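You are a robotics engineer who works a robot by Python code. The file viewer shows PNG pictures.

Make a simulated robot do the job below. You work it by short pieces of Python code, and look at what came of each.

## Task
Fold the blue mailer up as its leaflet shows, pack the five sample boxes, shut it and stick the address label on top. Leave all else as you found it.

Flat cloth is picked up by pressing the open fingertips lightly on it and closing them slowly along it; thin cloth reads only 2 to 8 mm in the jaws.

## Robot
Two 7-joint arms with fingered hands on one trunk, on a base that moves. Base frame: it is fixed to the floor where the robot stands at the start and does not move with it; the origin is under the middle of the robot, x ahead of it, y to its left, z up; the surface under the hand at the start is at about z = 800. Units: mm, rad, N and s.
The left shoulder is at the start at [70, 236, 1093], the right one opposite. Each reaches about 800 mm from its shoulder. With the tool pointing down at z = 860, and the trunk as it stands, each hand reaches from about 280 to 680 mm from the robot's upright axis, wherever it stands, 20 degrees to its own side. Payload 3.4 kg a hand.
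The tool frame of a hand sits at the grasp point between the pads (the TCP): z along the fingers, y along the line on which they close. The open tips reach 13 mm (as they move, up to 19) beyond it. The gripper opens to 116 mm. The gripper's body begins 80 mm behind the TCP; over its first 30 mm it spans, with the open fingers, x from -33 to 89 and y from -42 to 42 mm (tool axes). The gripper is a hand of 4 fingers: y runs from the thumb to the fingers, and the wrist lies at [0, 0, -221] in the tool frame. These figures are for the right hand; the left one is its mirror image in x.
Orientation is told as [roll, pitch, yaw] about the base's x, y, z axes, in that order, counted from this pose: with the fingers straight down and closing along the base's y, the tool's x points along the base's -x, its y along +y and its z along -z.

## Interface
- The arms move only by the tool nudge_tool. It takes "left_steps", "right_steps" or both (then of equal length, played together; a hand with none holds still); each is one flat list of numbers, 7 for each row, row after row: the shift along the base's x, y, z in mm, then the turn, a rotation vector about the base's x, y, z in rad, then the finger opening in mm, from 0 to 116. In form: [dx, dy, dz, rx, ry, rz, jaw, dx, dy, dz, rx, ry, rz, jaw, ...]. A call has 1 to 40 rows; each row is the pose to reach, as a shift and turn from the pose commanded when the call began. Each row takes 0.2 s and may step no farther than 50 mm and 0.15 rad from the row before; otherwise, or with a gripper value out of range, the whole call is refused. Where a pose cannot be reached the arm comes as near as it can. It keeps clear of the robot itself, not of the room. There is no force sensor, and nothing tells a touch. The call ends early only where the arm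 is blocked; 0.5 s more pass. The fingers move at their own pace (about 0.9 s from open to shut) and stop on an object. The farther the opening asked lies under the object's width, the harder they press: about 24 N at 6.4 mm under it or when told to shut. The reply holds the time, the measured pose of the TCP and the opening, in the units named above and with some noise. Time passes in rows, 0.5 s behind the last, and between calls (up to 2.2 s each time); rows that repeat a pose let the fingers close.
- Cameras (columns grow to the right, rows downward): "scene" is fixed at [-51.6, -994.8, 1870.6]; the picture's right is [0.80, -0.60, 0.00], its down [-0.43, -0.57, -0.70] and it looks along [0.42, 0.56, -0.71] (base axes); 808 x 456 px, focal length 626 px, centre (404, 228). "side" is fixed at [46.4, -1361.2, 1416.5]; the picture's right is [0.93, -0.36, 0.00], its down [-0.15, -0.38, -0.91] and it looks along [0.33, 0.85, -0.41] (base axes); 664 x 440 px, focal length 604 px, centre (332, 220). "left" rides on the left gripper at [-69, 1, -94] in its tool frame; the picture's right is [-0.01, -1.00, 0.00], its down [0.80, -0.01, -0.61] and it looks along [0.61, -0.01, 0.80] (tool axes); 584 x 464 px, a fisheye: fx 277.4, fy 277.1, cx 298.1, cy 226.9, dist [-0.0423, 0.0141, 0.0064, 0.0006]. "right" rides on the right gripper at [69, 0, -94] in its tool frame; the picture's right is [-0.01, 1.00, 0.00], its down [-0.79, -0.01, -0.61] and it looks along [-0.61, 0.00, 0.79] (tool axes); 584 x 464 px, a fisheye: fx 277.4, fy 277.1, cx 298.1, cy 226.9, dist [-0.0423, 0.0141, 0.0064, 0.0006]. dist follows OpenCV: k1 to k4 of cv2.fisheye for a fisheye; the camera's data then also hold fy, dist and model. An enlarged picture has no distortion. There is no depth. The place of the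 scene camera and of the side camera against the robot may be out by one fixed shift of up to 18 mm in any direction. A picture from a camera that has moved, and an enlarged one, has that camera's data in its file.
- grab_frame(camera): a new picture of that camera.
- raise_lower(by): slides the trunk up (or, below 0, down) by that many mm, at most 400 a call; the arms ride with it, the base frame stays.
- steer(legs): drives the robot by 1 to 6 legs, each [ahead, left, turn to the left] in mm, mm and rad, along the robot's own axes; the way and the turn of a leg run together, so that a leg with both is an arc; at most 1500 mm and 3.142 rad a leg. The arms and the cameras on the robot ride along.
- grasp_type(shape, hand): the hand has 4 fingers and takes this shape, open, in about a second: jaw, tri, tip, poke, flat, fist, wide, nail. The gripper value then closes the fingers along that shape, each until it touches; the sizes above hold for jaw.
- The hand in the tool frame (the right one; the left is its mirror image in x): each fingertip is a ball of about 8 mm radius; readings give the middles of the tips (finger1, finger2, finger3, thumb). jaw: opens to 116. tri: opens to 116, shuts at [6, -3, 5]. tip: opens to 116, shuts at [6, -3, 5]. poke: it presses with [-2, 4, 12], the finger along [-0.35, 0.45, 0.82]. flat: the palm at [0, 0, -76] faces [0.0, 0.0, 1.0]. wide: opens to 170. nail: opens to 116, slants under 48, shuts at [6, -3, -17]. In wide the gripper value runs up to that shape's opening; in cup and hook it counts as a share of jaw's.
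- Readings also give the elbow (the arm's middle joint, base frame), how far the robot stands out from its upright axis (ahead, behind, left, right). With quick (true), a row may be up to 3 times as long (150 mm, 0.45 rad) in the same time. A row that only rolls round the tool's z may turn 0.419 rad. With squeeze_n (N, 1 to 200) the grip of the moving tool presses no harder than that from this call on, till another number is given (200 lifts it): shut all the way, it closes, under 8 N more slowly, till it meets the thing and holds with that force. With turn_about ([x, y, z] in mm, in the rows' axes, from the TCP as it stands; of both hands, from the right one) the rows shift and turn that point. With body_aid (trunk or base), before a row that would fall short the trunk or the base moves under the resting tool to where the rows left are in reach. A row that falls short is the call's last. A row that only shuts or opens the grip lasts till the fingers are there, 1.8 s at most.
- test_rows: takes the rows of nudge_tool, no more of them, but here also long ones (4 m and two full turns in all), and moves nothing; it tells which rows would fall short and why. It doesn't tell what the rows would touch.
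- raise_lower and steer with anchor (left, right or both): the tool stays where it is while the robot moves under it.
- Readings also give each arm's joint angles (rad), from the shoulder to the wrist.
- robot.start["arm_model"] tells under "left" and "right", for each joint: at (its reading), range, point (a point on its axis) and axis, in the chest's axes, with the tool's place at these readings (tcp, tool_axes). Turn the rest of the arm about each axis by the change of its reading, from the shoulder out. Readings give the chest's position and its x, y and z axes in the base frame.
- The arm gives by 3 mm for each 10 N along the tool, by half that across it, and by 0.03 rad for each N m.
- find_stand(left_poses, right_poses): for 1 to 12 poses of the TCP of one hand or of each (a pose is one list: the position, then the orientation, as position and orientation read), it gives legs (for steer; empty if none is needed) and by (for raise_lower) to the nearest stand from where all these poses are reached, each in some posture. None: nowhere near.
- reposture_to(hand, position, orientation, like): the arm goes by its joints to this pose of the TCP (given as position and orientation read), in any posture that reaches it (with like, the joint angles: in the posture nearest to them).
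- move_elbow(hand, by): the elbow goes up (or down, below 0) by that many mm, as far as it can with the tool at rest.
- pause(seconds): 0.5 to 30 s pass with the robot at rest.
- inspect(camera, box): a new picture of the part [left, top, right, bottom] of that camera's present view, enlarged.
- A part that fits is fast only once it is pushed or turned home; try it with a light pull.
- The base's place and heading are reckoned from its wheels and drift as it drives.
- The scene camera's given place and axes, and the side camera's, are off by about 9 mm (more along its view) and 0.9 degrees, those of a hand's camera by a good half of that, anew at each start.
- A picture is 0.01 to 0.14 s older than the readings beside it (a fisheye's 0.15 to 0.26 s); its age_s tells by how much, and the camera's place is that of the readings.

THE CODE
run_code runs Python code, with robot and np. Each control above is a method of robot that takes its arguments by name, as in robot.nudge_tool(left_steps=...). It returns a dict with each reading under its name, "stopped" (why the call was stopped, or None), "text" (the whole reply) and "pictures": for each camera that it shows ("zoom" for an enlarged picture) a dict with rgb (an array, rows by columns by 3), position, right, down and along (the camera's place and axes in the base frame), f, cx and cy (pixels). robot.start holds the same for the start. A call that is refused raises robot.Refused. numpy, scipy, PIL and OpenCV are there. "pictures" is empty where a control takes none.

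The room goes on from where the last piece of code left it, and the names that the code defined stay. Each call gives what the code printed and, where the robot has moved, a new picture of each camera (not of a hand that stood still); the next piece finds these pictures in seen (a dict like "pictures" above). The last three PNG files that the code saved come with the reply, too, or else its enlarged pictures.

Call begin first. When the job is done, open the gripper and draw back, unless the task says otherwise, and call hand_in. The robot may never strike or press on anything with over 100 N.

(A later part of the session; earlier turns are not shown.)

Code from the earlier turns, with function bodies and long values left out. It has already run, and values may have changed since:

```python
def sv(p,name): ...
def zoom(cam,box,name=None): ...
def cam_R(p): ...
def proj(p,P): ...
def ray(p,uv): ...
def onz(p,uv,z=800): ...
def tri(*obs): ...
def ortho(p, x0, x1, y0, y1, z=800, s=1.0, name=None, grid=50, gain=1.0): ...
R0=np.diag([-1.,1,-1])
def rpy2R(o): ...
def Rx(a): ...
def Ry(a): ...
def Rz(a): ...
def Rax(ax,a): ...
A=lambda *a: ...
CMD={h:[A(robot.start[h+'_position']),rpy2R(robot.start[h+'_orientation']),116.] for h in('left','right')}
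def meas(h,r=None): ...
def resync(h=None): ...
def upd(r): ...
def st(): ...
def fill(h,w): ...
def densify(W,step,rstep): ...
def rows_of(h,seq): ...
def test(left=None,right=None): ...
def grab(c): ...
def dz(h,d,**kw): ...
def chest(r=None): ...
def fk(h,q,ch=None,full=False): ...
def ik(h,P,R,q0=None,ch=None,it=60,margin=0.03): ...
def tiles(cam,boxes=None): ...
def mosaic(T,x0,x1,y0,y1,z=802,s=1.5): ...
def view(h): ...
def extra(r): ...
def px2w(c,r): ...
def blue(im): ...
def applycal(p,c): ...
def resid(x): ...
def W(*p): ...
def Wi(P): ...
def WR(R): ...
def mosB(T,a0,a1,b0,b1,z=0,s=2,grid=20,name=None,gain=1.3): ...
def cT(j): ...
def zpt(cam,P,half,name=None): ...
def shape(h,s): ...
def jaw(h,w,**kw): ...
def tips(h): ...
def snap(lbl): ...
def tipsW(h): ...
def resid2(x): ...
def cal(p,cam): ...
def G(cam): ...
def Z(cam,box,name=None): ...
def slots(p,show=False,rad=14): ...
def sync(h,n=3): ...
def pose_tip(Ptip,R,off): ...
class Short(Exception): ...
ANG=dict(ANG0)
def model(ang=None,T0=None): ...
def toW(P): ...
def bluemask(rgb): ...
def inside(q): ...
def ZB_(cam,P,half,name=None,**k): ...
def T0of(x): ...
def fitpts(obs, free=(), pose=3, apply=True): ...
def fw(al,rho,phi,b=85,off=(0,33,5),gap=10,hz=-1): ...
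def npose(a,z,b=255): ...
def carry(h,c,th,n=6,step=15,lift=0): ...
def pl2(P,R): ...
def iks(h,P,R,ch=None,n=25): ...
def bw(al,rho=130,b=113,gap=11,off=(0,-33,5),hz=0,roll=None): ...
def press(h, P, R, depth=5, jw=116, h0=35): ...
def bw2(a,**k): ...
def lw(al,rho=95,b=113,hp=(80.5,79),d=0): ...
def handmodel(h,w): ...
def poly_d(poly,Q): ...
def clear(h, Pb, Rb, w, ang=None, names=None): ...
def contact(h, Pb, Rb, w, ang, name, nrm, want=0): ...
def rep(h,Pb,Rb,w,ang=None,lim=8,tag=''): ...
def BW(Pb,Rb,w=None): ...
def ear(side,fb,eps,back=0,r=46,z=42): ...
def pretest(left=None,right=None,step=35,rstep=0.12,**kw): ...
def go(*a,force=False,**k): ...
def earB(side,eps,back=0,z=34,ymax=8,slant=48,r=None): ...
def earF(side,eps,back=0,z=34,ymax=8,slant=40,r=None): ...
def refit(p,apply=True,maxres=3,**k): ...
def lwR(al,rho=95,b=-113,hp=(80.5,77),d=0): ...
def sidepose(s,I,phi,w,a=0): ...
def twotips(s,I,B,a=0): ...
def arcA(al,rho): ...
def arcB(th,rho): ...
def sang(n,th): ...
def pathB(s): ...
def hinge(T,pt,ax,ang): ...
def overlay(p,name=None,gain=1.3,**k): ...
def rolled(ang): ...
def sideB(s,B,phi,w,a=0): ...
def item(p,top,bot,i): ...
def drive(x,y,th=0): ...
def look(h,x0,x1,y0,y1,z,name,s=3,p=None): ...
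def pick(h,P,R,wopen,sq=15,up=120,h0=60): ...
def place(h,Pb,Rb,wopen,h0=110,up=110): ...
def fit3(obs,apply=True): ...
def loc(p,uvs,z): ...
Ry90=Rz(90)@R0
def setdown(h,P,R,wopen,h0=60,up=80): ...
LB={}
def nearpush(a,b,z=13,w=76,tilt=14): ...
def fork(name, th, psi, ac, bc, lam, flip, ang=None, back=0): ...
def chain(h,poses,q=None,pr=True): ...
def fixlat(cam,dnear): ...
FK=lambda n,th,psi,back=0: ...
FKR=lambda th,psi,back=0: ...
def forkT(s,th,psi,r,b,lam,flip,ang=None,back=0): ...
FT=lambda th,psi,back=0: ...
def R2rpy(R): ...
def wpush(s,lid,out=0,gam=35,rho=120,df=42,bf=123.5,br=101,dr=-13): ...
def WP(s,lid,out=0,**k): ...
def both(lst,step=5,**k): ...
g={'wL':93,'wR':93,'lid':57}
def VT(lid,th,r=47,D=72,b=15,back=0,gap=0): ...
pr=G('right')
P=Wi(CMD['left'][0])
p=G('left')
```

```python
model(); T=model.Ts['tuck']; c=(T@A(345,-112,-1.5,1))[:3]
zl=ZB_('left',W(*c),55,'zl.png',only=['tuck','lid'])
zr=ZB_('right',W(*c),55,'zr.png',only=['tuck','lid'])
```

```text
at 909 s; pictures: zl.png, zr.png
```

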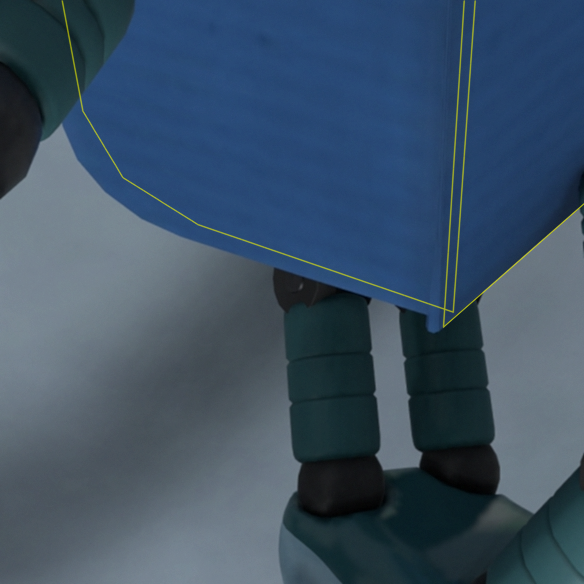

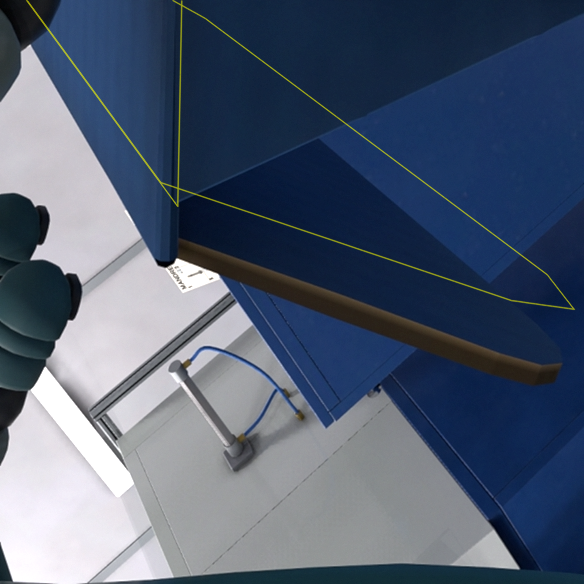

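```python
def lidc(P,lid=59):
    model({'lid':lid}); T=model.Ts['lid']; return np.round((Wi(P)-T[:3,3])@T[:3,:3],1)
r_=tri((zl,(436,330)),(zr,(166,262))); print(r_)
Pc=r_[0] if isinstance(r_,tuple) else r_
print(np.round(Wi(Pc),1),lidc(Pc))
# tuck side edge: intersect rays with the plane b=const
def onb(p,uv,b):
    o=Wi(A(p['position'])); d=Wi(A(p['position'])+ray(p,uv))-o; return o+d*(b-o[1])/d[1]
for b in(-112,-115):
    print(b,[lidc(W(*onb(zr,uv,b))).tolist() for uv in((182,252),(430,348))],[lidc(W(*onb(zl,uv,b))).tolist() for uv in((426,315),(200,243))])
print(lidc(tipsW('right')[2]),lidc(tipsW('right')[1]))
```

```text
(array([ 303.64399206, -248.96778735,  971.1979692 ]), [2.0, 2.0])
[ -52.3 -113.5  169.2] [ 326.  -113.5   -0.9]
-112 [[328.0, -112.0, 1.8], [344.6, -112.0, 34.1]] [[323.5, -112.0, 1.9], [342.7, -112.0, 41.9]]
-115 [[326.7, -115.0, 0.9], [342.9, -115.0, 32.5]] [[322.0, -115.0, 3.3], [341.5, -115.0, 43.9]]
[ 282.  -108.    -8.8] [ 279.6 -129.9   46.6]
at 909 s; pictures: none, as the robot has not moved
```

```python
def VT(lid,th,r=47,D=72,b=15,back=0,gap=0):
    model({'lid':lid}); T=model.Ts['lid']; t=np.radians(th)
    F=A(323+r*np.cos(t)+10*np.sin(t),b,r*np.sin(t)-10*np.cos(t)-1); dr=-11-gap
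    Rr=A(F[0]-np.sqrt(D*D-(F[2]-dr)**2),b,dr)
    y=(F-Rr)/D; z=A(-y[2],0,y[0]); x=np.cross(y,z); Rf=np.c_[x,y,z]
    P=(F+Rr)/2-(4.6+back)*z
    return T[:3,:3]@P+T[:3,3],T[:3,:3]@Rf,D-16
go(left=[BW(*VT(59.5,62,back=15,gap=2))[:2],BW(*VT(59.5,62,gap=2))[:2]],step=8)
go(left=[BW(*VT(59.5,t,gap=1.5))[:2] for t in range(66,106,4)]+[BW(*VT(59.5,104,gap=1))[:2]],step=6); st()
g={'lid':60,'tuck':104}
p=G('left'); overlay(p,'ov.png',s=1.6,ang=g)
pr=G('right'); overlay(pr,'ovr.png',s=1.6,ang=g)
ZB_('scene',W(-50,-40,100),60,'s.png',ang=g,only=['F'])
```

```text
left [ 306.3 -120.1  946.5] rpy [-21.5  -0.2  92. ] w 56.1 err [-0.7  0.1  1.5] [ 0.2  0.1 -0.3] q [ 1.36  0.41 -1.68  2.09  0.94 -1.55 -1.44] elb [ 224.  181. 1180.]
right [ 343.5 -266.7  927.1] rpy [-54.4 -14.4 148.9] w 43.1 err [-2.4 -2.1  0.3] [ 0.2 -0.1 -0.2] q [ 0.83  1.29 -1.4   2.07 -1.22  0.36 -0.65] elb [  82. -634. 1171.]
t 913.8 base [-87.0, -152.6, 0.044] chest z 1237.9 stopped None
at 914 s; pictures: scene, left, side, ov.png, ovr.png, s.png
```

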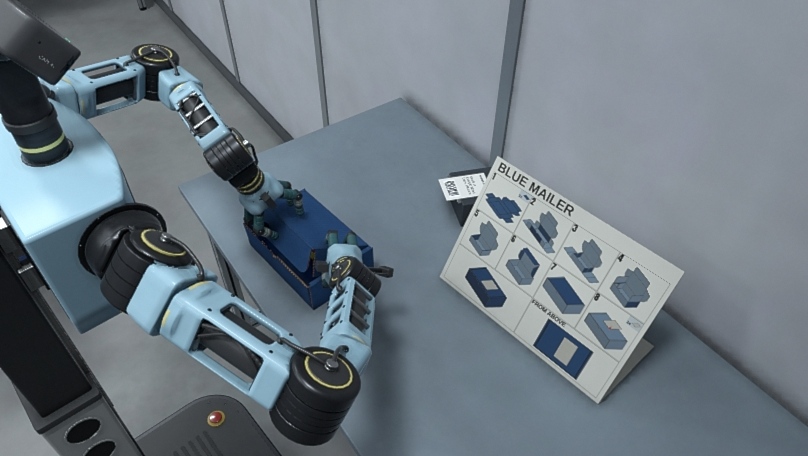

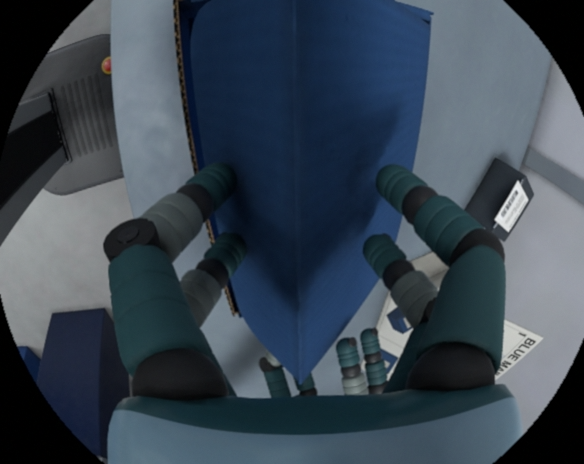

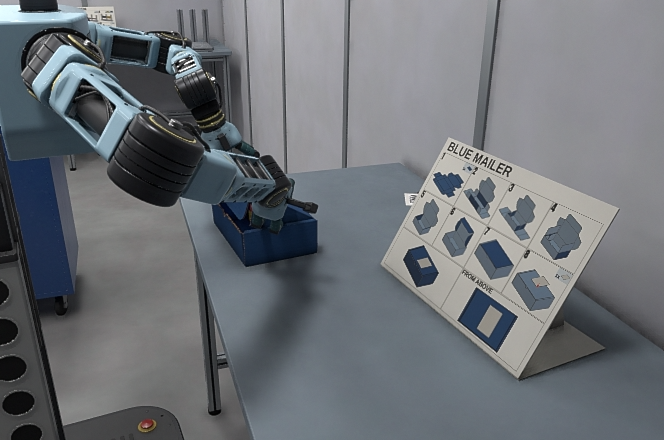

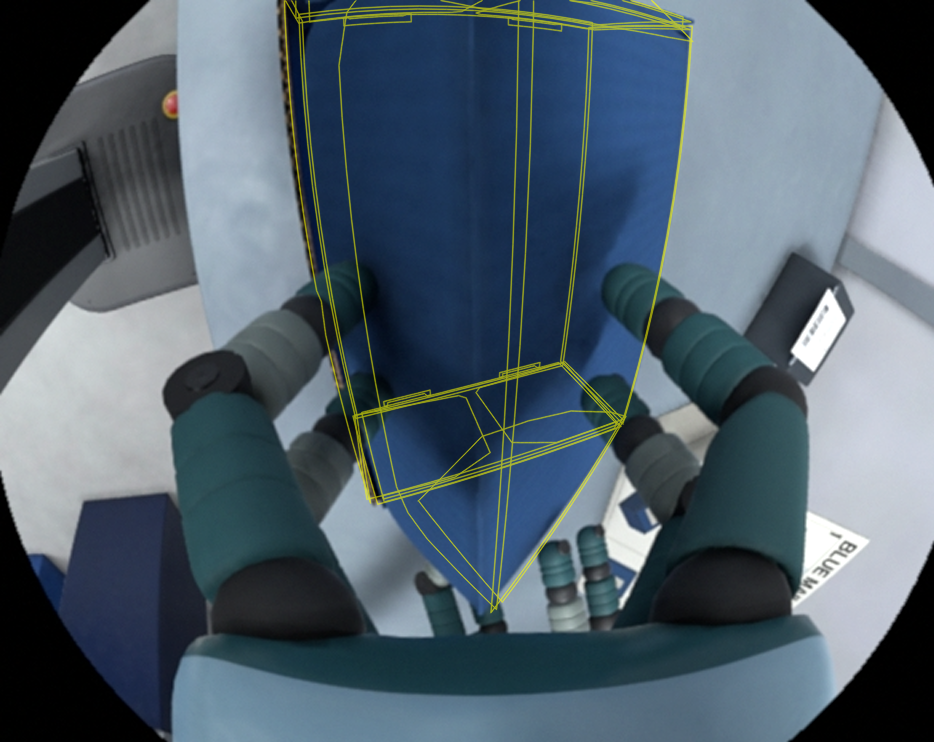

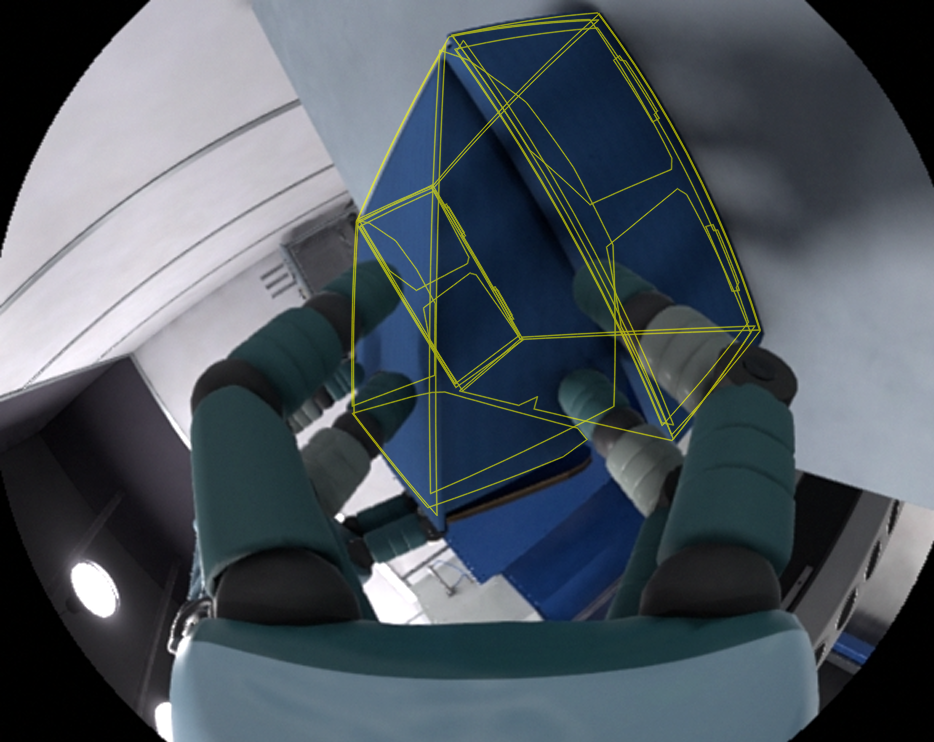

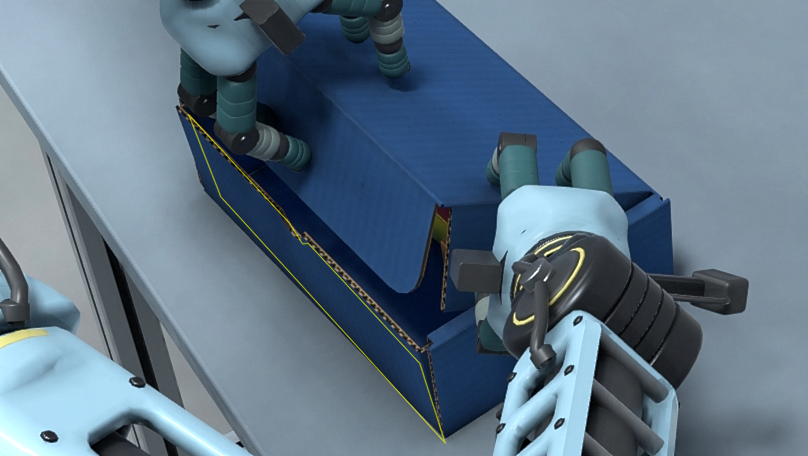

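```python
g={'lid':61,'tuck':103}
zr=ZB_('right',W(-70,-112,115),55,'zr.png',only=['tuck','F'],ang=g)
zl=ZB_('left',W(-82,70,95),35,'zl.png',only=['tuck','F'],ang=g)
zs=ZB_('scene',W(-72,-105,105),35,'s.png',ang=g,only=['F','tuck'])
print(np.round([Wi(t) for t in tipsW('left')],1).tolist())
```

```text
[[-77.2, 34.3, 126.5], [-76.3, -3.9, 126.3], [-10.3, -3.9, 154.1], [-9.7, 33.7, 153.2]]
at 914 s; pictures: zr.png, zl.png, s.png
```

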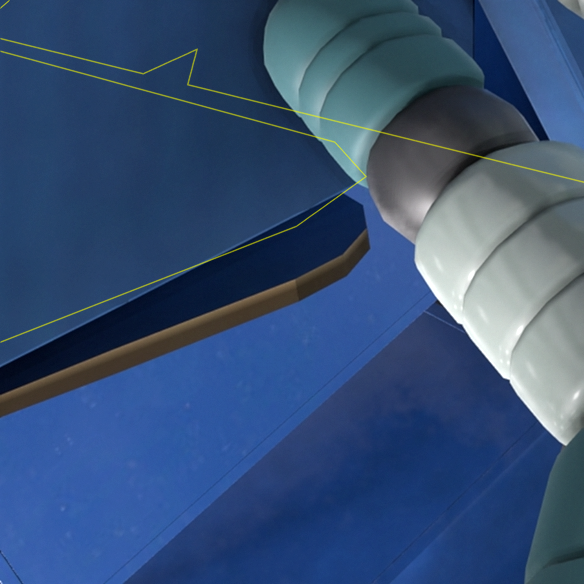

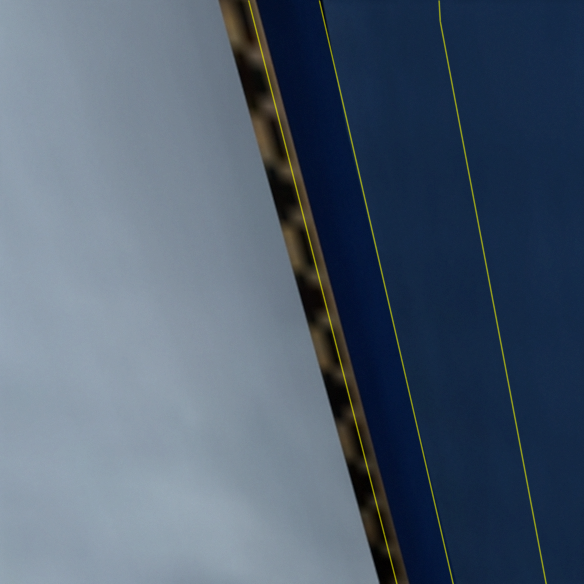

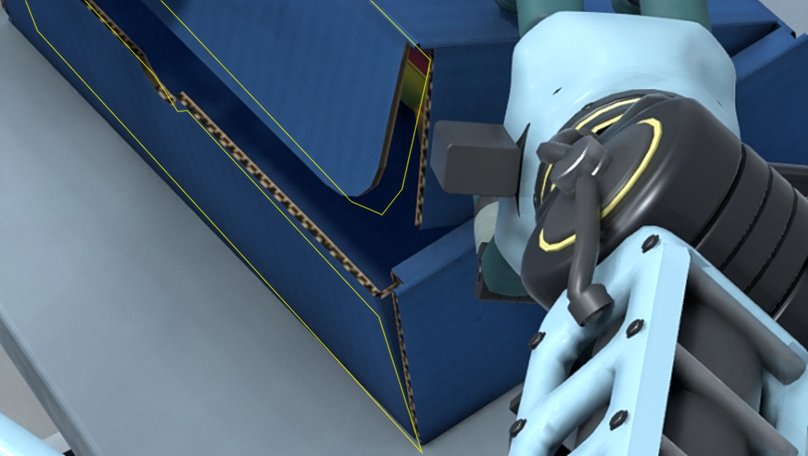

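```python
def onzb(p,uv,z):
    o=Wi(A(p['position'])); d=Wi(A(p['position'])+ray(p,uv))-o; return np.round(o+d*(z-o[2])/d[2],1)
print('cam',np.round(Wi(A(zl['position']))))
print('wall inner top',onzb(zl,(330,292),76.5),'outer',onzb(zl,(300,292),76.5))
for z in(90,95,100): print('tuck edge',onzb(zl,(385,292),z))
print('right view',np.round(onb(zr,(298,300),-113),1),np.round(onb(zr,(0,415),-113),1),np.round(onb(zr,(370,248),-95),1))
model(g); print((model.Ts['tuck']@A(394,70,0,1))[:3], model.Ts['lid']@A(160,0,0,1))
```

```text
cam [-84.  82. 230.]
wall inner top [-86.2  71.6  76.5] outer [-88.7  71.7  76.5]
tuck edge [-81.7  72.4  90. ]
tuck edge [-81.8  72.7  95. ]
tuck edge [-81.8  73.1 100. ]
right view [ -73.2 -113.   118.5] [ -59.6 -113.   155.2] [-86.7 -95.   98.4]
[-73.27556833  70.          92.69821177] [84.81349367  0.         75.62034633  1.        ]
at 914 s; pictures: none, as the robot has not moved
```

```python
go(left=[BW(*VT(59.5,110,gap=0.5))[:2]],step=3)
go(right=[BW(*WP(-1,61,55))[:2]],step=10)
zl=ZB_('left',W(-82,70,95),35,'zl0.png',only=['F'],ang=g)
go(left=[BW(*VT(l,110))[:2] for l in(62,64,66,68,70)],step=4); st()
print(np.round([Wi(t) for t in tipsW('left')],1).tolist())
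zl=ZB_('left',W(-82,70,80),45,'zl.png',only=['F'],ang=g)
zs=ZB_('scene',W(-62,-45,90),60,'s.png',ang=g,only=['F'])
```

```text
left [ 303.9 -121.6  919.5] rpy [-29.8   0.   92.1] w 56.4 err [ 1.3 -1.2  1.8] [-0.   0.3 -0.1] q [ 1.33  0.38 -1.81  2.13  0.69 -1.55 -1.3 ] elb [ 222.  174. 1169.]
right [ 347.  -315.1  926.7] rpy [-54.4 -14.4 148.9] w 43.1 err [-0.8 -0.5 -0.1] [ 0.2 -0.1 -0.2] q [ 0.73  1.4  -1.29  2.02 -0.9   0.45 -0.99] elb [  58. -649. 1186.]
t 919.8 base [-86.9, -152.6, 0.044] chest z 1237.7 stopped None
[[-74.9, 32.4, 95.2], [-75.9, -5.1, 95.2], [-14.5, -5.2, 132.0], [-13.8, 32.4, 131.1]]
at 920 s; pictures: scene, right, left, side, zl0.png, zl.png, s.png
```

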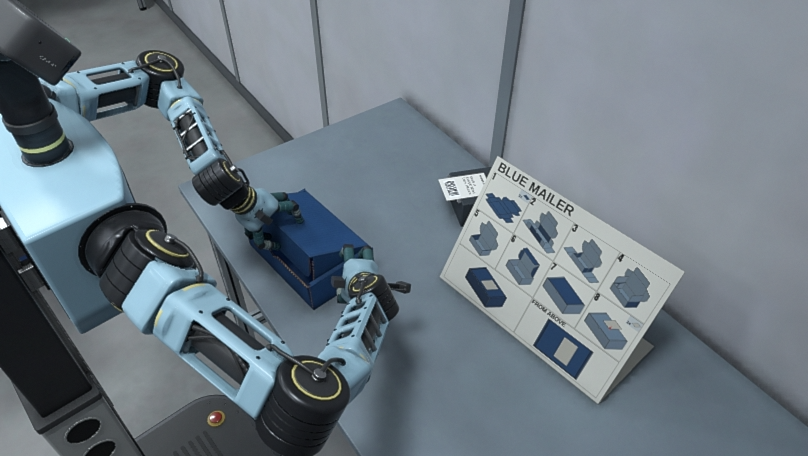

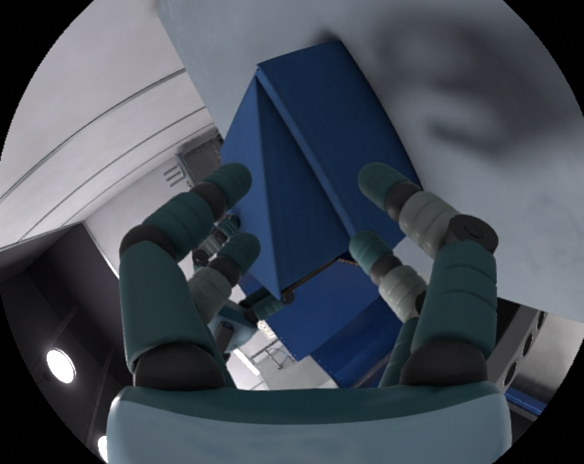

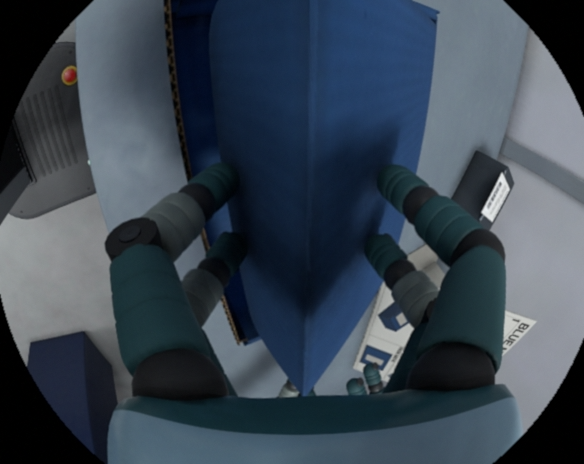

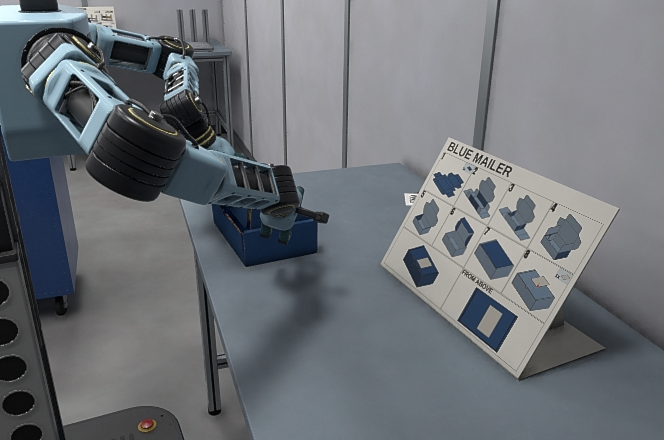

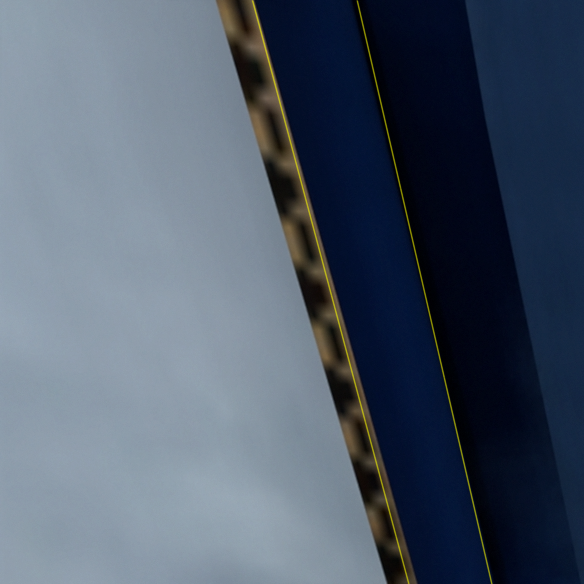

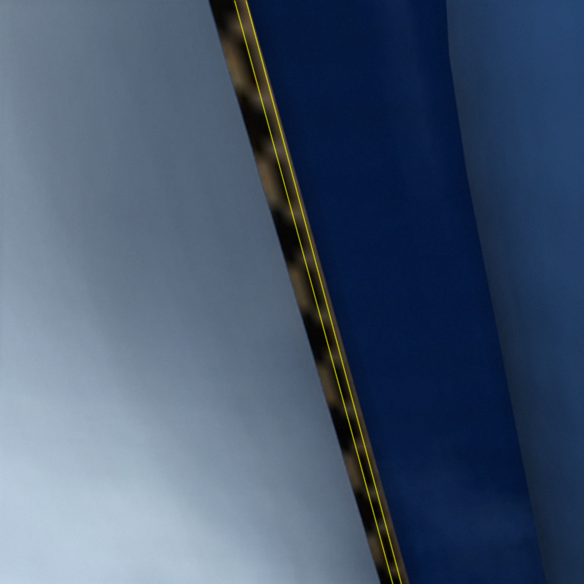

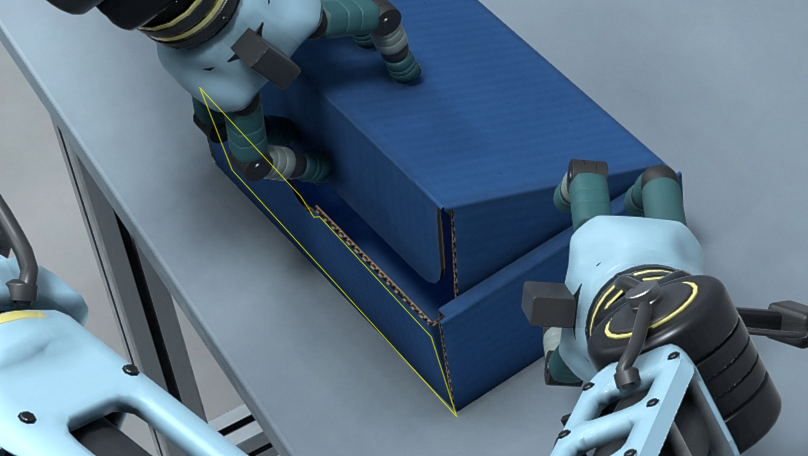

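```python
def LP(lid,rho=138,b=15,lean=0,D=72,gap=0):
    model({'lid':lid}); T=model.Ts['lid']; Q=(T@A(160+rho,b,-11-gap,1))[:3]; R=Ry(-lean)@Ry90
    return Q-R@A(0,-D/2,4.6),R,D-16
for l,t in((72,108),(73,103),(73,95),(73,80)):
    P,R,w=VT(l,t); rep('left',P,R,w,{'lid':l,'tuck':98},lim=10,tag=f'{l} {t}')
for l in(73,80,93):
    P,R,w=LP(l); rep('left',P,R,w,{'lid':l,'tuck':98 if l<85 else 88},lim=15,tag=f'LP{l}')
go(left=[BW(*VT(l,t))[:2] for l,t in((72,107),(73,102),(73,94),(73,86),(73,78))],step=4)
go(left=[BW(*LP(74,lean=15))[:2],BW(*LP(76,lean=4))[:2]],step=5,rstep=0.08)
go(left=[BW(*LP(l,lean=4))[:2] for l in(79,82)],step=4); st()
zs=ZB_('scene',W(-40,-45,90),70,'s.png',ang=g,only=['F'])
```

```text
72 108 [-51.  15. 112.] {'F': (6.3, 'tip'), 'lid': (0.0, 'tip', [275.0, -4.0]), 'tuck': (-5.8, 'tip', [369.0, -4.0])}
73 103 [-56.  15. 111.] {'F': (3.0, 'tip'), 'lid': (0.0, 'tip', [280.0, -4.0]), 'tuck': (-1.6, 'tip', [369.0, -4.0])}
73 95 [-62.  15. 113.] {'F': (5.2, 'tip'), 'lid': (0.0, 'tip', [286.0, -4.0]), 'tuck': (5.0, 'tip')}
73 80 [-71.  15. 118.] {'lid': (0.0, 'tip', [294.0, -4.0])}
LP73 [-77.  15. 138.] {'lid': (-0.0, 'tip', [298.0, -4.0])}
LP80 [-83.  15. 122.] {'lid': (0.0, 'tip', [298.0, -4.0])}
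LP93 [-88.  15.  91.] {'lid': (0.0, 'tip', [298.0, -4.0])}
left [ 268.9 -122.1  918.8] rpy [-4.1 -0.1 92.1] w 56.4 err [ 2.3 -0.3  2.2] [ 0.1 -0.1 -0.1] q [ 1.28  0.41 -1.63  1.99  1.19 -1.52 -1.55] elb [ 220.  180. 1160.]
right [ 348.  -315.3  927.3] rpy [-54.4 -14.4 148.9] w 43.1 err [ 0.2 -0.7  0.5] [ 0.2 -0.1 -0.2] q [ 0.73  1.4  -1.28  2.02 -0.9   0.45 -0.99] elb [  59. -646. 1189.]
t 925.4 base [-86.9, -152.6, 0.044] chest z 1237.2 stopped None
at 925 s; pictures: scene, left, side, s.png
```

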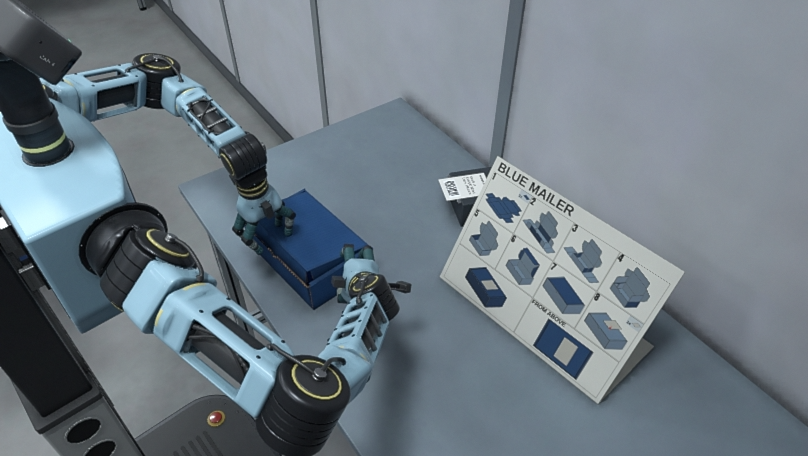

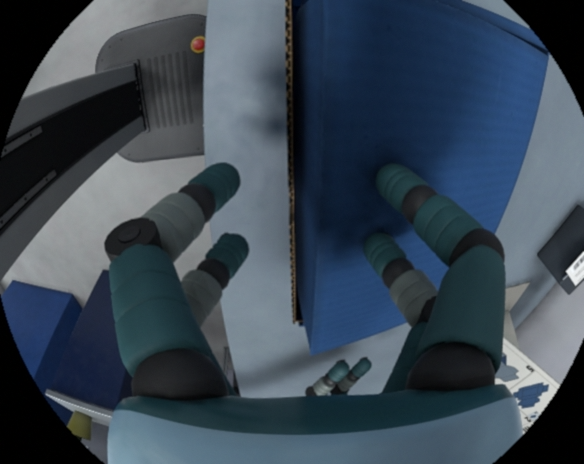

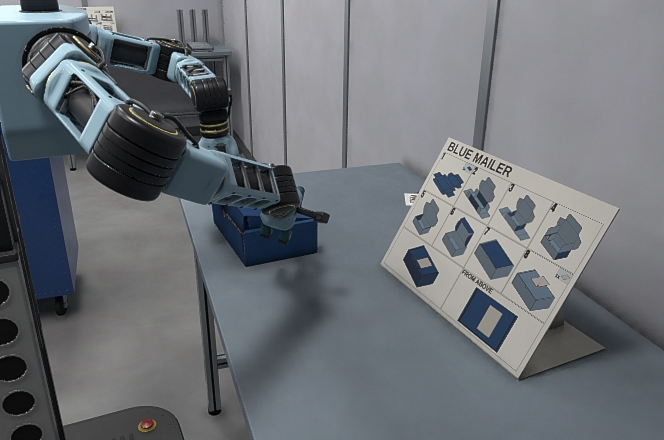

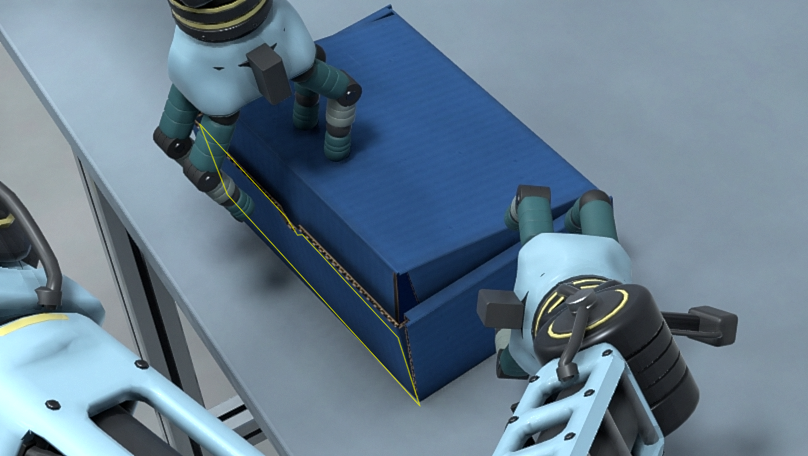

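```python
for l in(86,89,91,93,94.5):
    go(left=[BW(*LP(l,lean=4))[:2]],step=4); upd(robot.pause(seconds=0.5))
    print(l,np.round(meas('left')[0]-CMD['left'][0],1),np.round([Wi(t) for t in tipsW('left')][2:],1).tolist())
    if (meas('left')[0]-CMD['left'][0])[2]>5: break
zs=ZB_('scene',W(-40,-45,70),70,'s.png',ang=g,only=['F'])
zs=ZB_('side',W(0,-60,60),70,'s2.png',ang=g,only=['F'])
```

```text
86 [ 1.3 -1.   1.4] [[-49.3, -5.3, 106.1], [-50.3, 32.8, 105.0]]
89 [ 1.9 -0.4  1. ] [[-49.6, -5.0, 96.6], [-48.5, 32.8, 96.5]]
91 [1.8 0.9 0.5] [[-50.2, -2.6, 91.4], [-49.8, 34.3, 91.5]]
93 [ 2.4 -0.2  1.4] [[-50.0, -3.7, 87.6], [-50.0, 32.6, 87.3]]
94.5 [ 2.2 -0.2  0.9] [[-50.4, -3.7, 83.5], [-50.3, 33.2, 83.0]]
at 932 s; pictures: scene, left, side, s.png, s2.png
```

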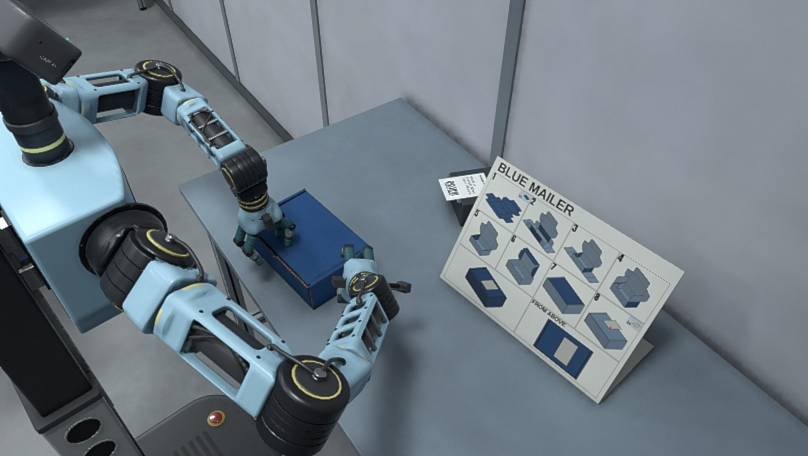

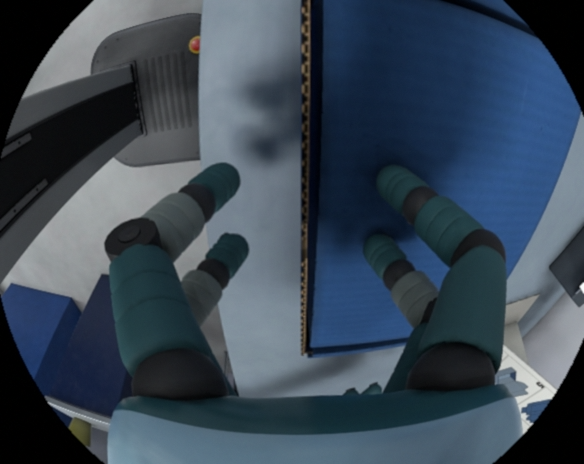

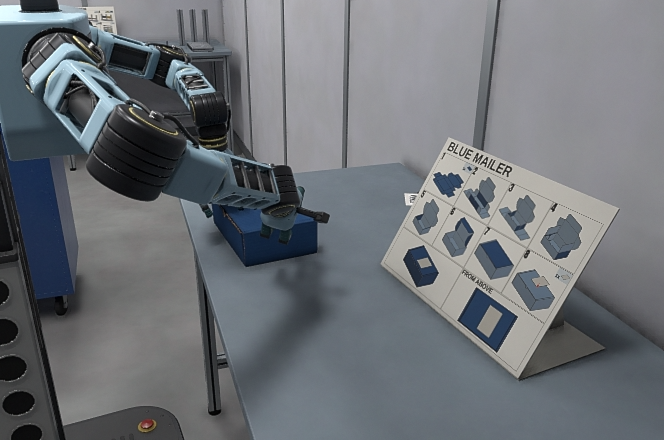

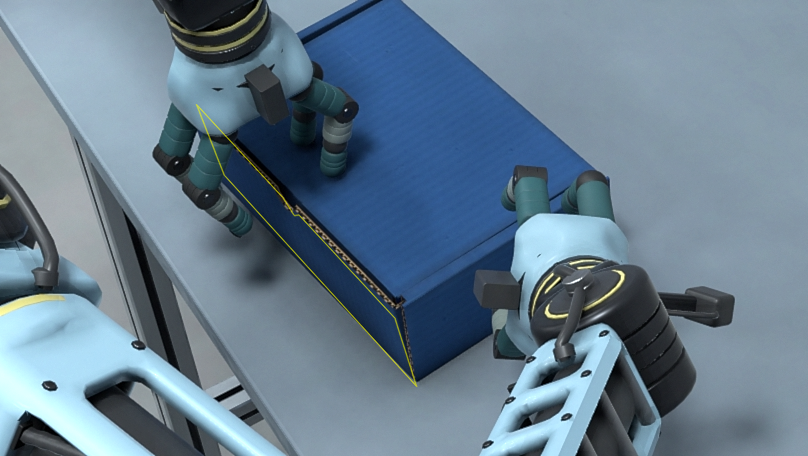

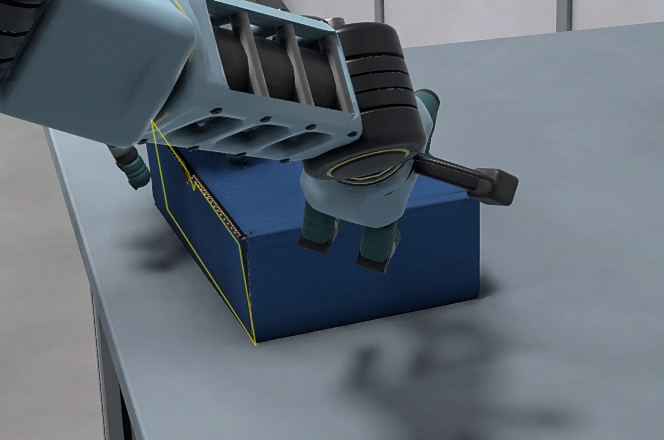

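```python
go(left=[BW(*LP(l,lean=4))[:2] for l in(93,91,89,86)],step=2)
go(left=[BW(A(-80,15,190),Ry90)],right=[BW(*WP(-1,61,90))[:2]],step=15)
upd(robot.pause(seconds=3))
g={'lid':93,'tuck':88}
zs=ZB_('scene',W(-20,-30,70),70,'s.png',ang=g,only=['F'])
zr=ZB_('right',W(0,-118,78),110,'zr.png',ang=g,only=['F'])
p=G('left'); overlay(p,'ov.png',s=1.6,ang=g,only=['F','lid','bL','bR'])
```

```text
at 940 s; pictures: scene, right, left, side, s.png, zr.png, ov.png
```

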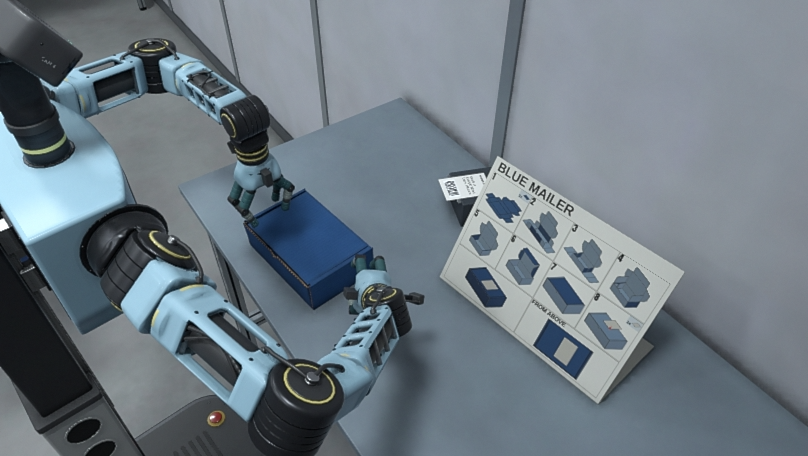

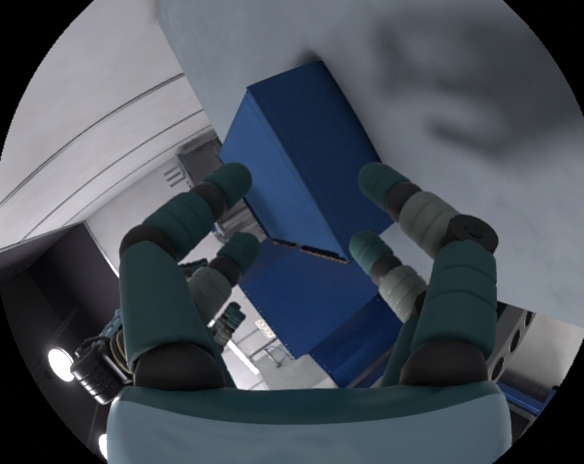

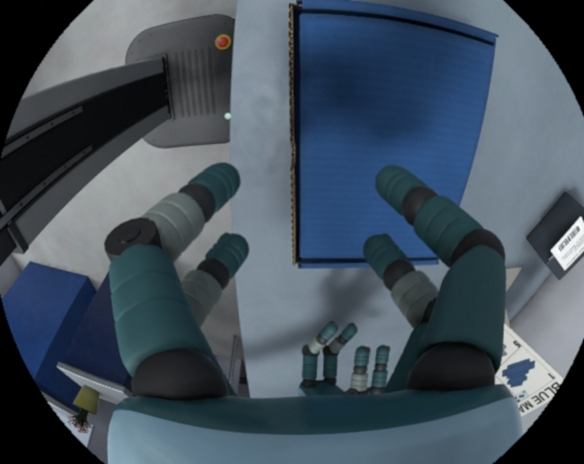

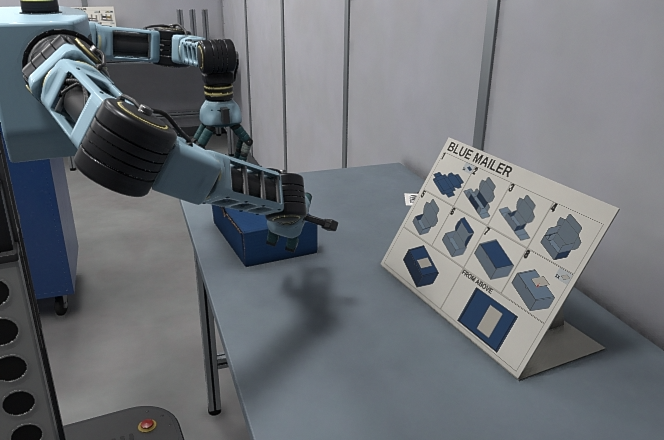

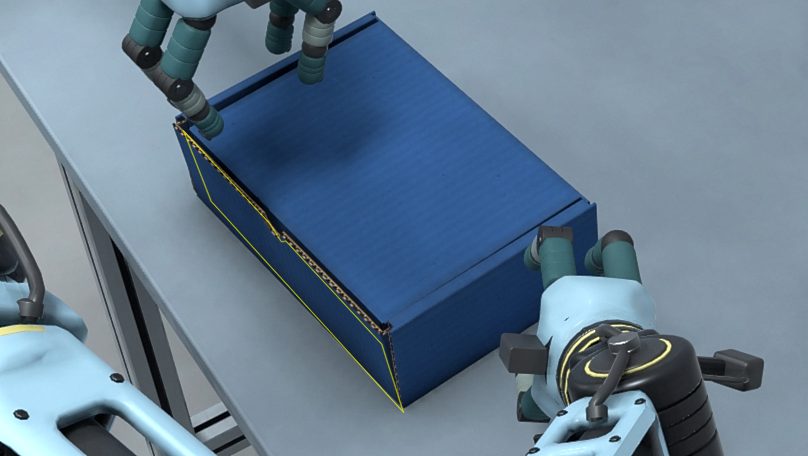

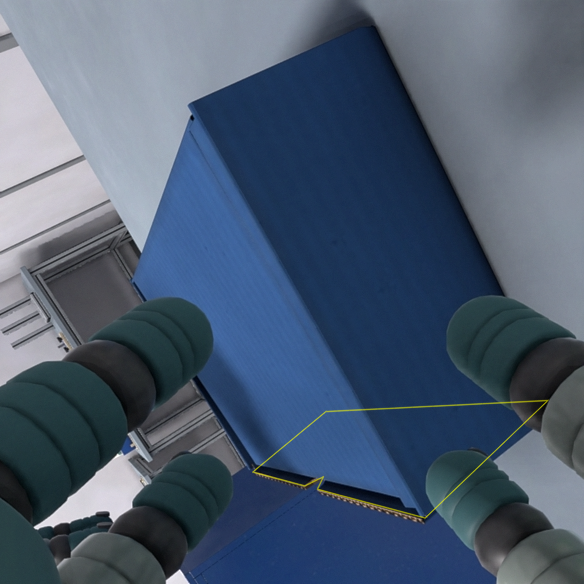

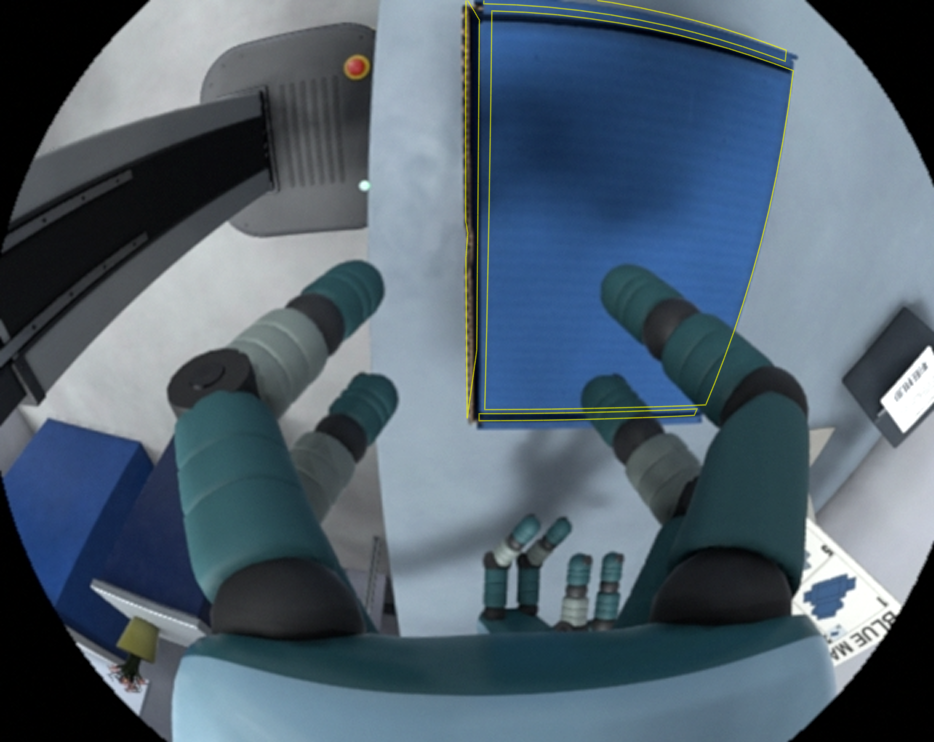

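```python
ANG.update(lid=94,tuck=88)
go(right=[(A(330,-430,1010),Rz(120)@Ry(-25)@R0)],step=25)
go(right=[(A(400,-520,1020),Rz(0)@Ry(-20)@R0,116)],step=25,rstep=0.14); st()
pr=G('right')
from PIL import Image
Image.fromarray(pr['rgb']).resize((1168,928),Image.LANCZOS).save('r.png')
Z('scene',[520,290,650,400],'z1.png')
```

```text
left [ 272.9 -121.1  992.9] rpy [ 0.1  0.2 92.2] w 55.5 err [2.  0.5 0.9] [-0.2  0.1 -0. ] q [ 1.4   0.41 -1.48  1.98  1.44 -1.65 -1.58] elb [ 225.  180. 1196.]
right [ 398.6 -520.9 1019.1] rpy [ -0.2 -19.9   0.1] w 116.0 err [-1.4 -0.9 -0.9] [-0.2  0.1 -0. ] q [ 1.03  1.5  -1.03  2.02 -1.8   1.29  2.15] elb [  48. -656. 1225.]
t 945.8 base [-86.9, -152.6, 0.044] chest z 1236.4 stopped None
at 946 s; pictures: scene, right, side, r.png, z1.png
```

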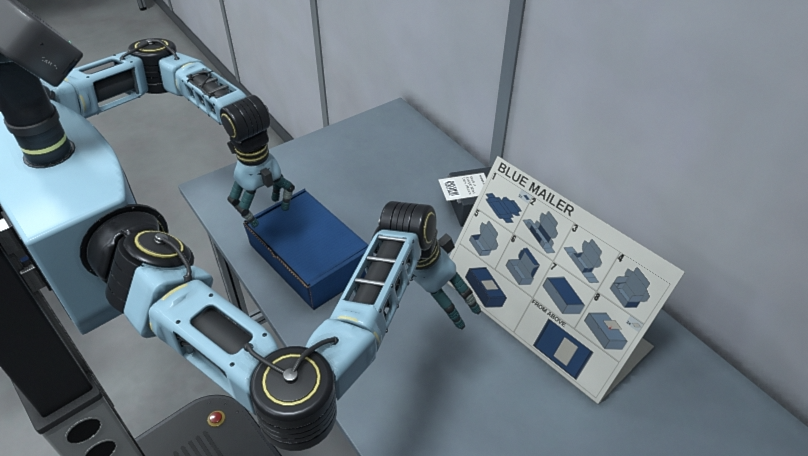

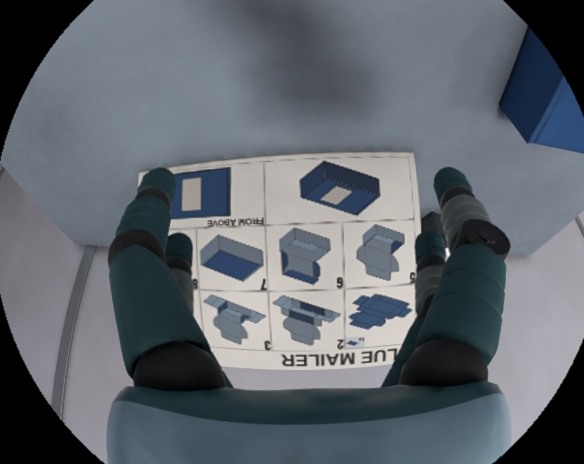

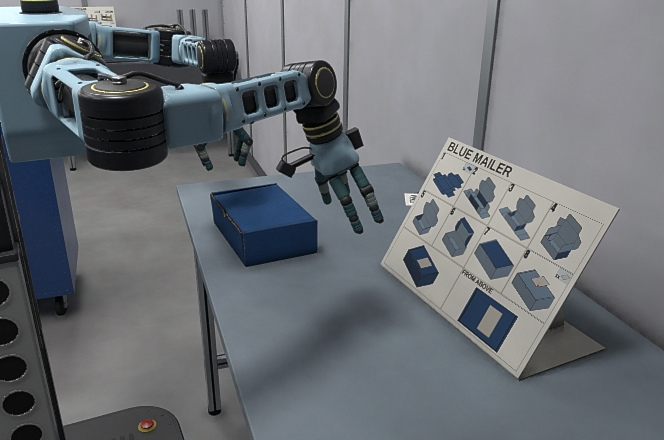

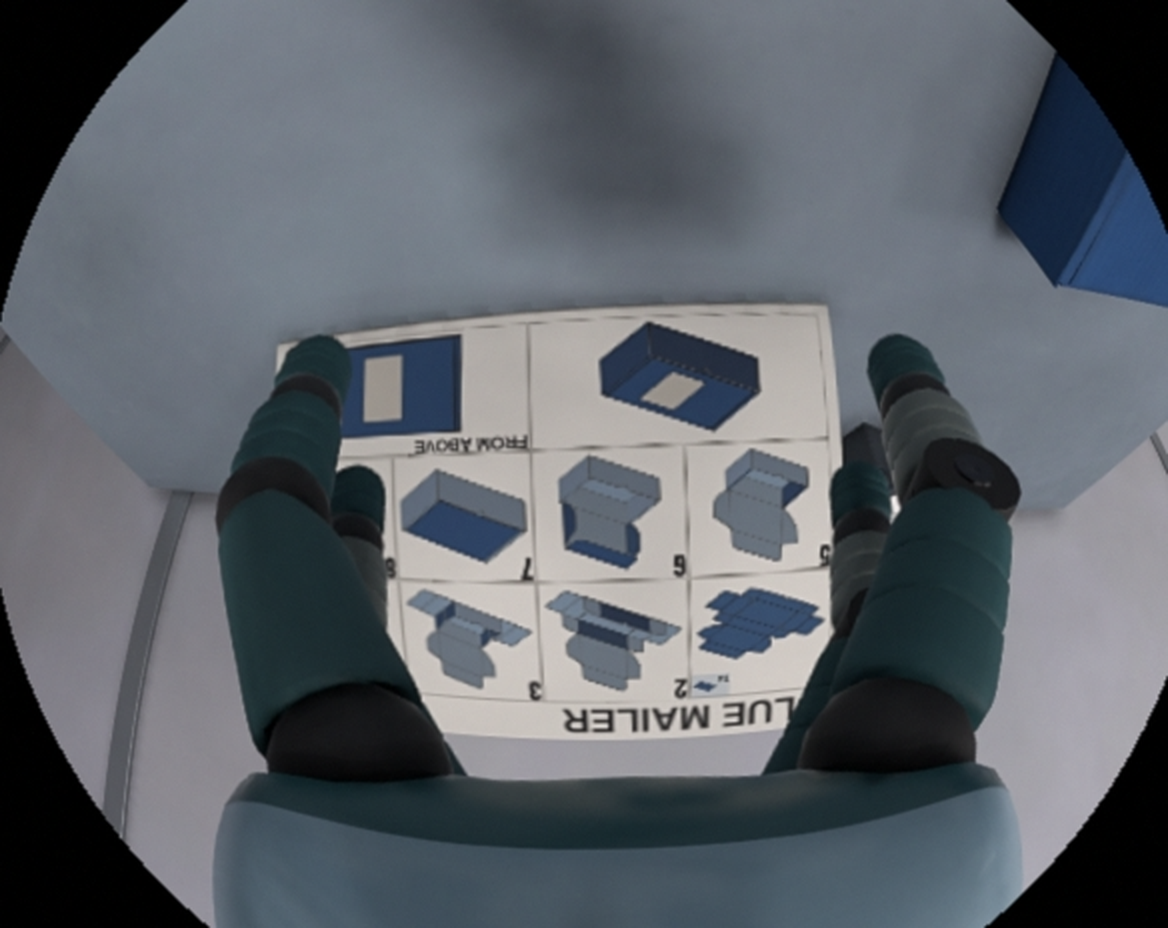

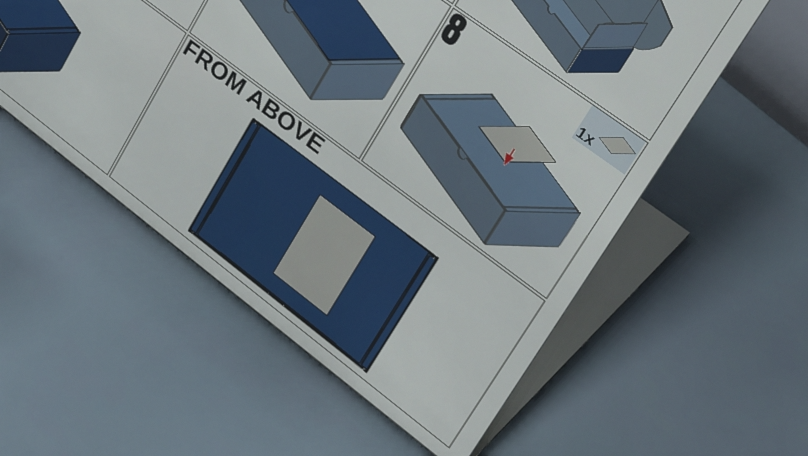

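```python
import cv2
Hh=cv2.getPerspectiveTransform(np.float32([(254,119),(438,258),(367,372),(189,230)]),np.float32([(85,129),(85,-129),(-85,-129),(-85,129)]))
q=cv2.perspectiveTransform(np.float32([[(320,196),(375,237),(328,314),(274,273)]]),Hh)[0]; print(np.round(q,1),q.mean(0))
go(right=[(A(300,-500,1120),Rz(45)@R0,60)],step=30,rstep=0.14)
go(left=[(A(330,-100,1080),Ry90)],step=30)
print(LB)
ZB_('scene',A(730,-195,870),70,'s.png',only=['F'])
```

```text
[[ 57.1  17.8]
 [ 58.  -58.7]
 [-57.5 -58.8]
 [-59.3  17.5]] [ -0.40391064 -20.553783  ]
{'nl': (array([ 705.61518675, -161.99747685,  875.60142751]), [1.4, 2.0, 1.4]), 'nr': (array([ 673.73520815, -230.51263299,  875.13164951]), [1.6, 1.9, 1.3]), 'fl': (array([ 808.87720747, -209.85530558,  876.17042283]), [0.7, 0.7])}
at 950 s; pictures: scene, right, left, side, s.png
```

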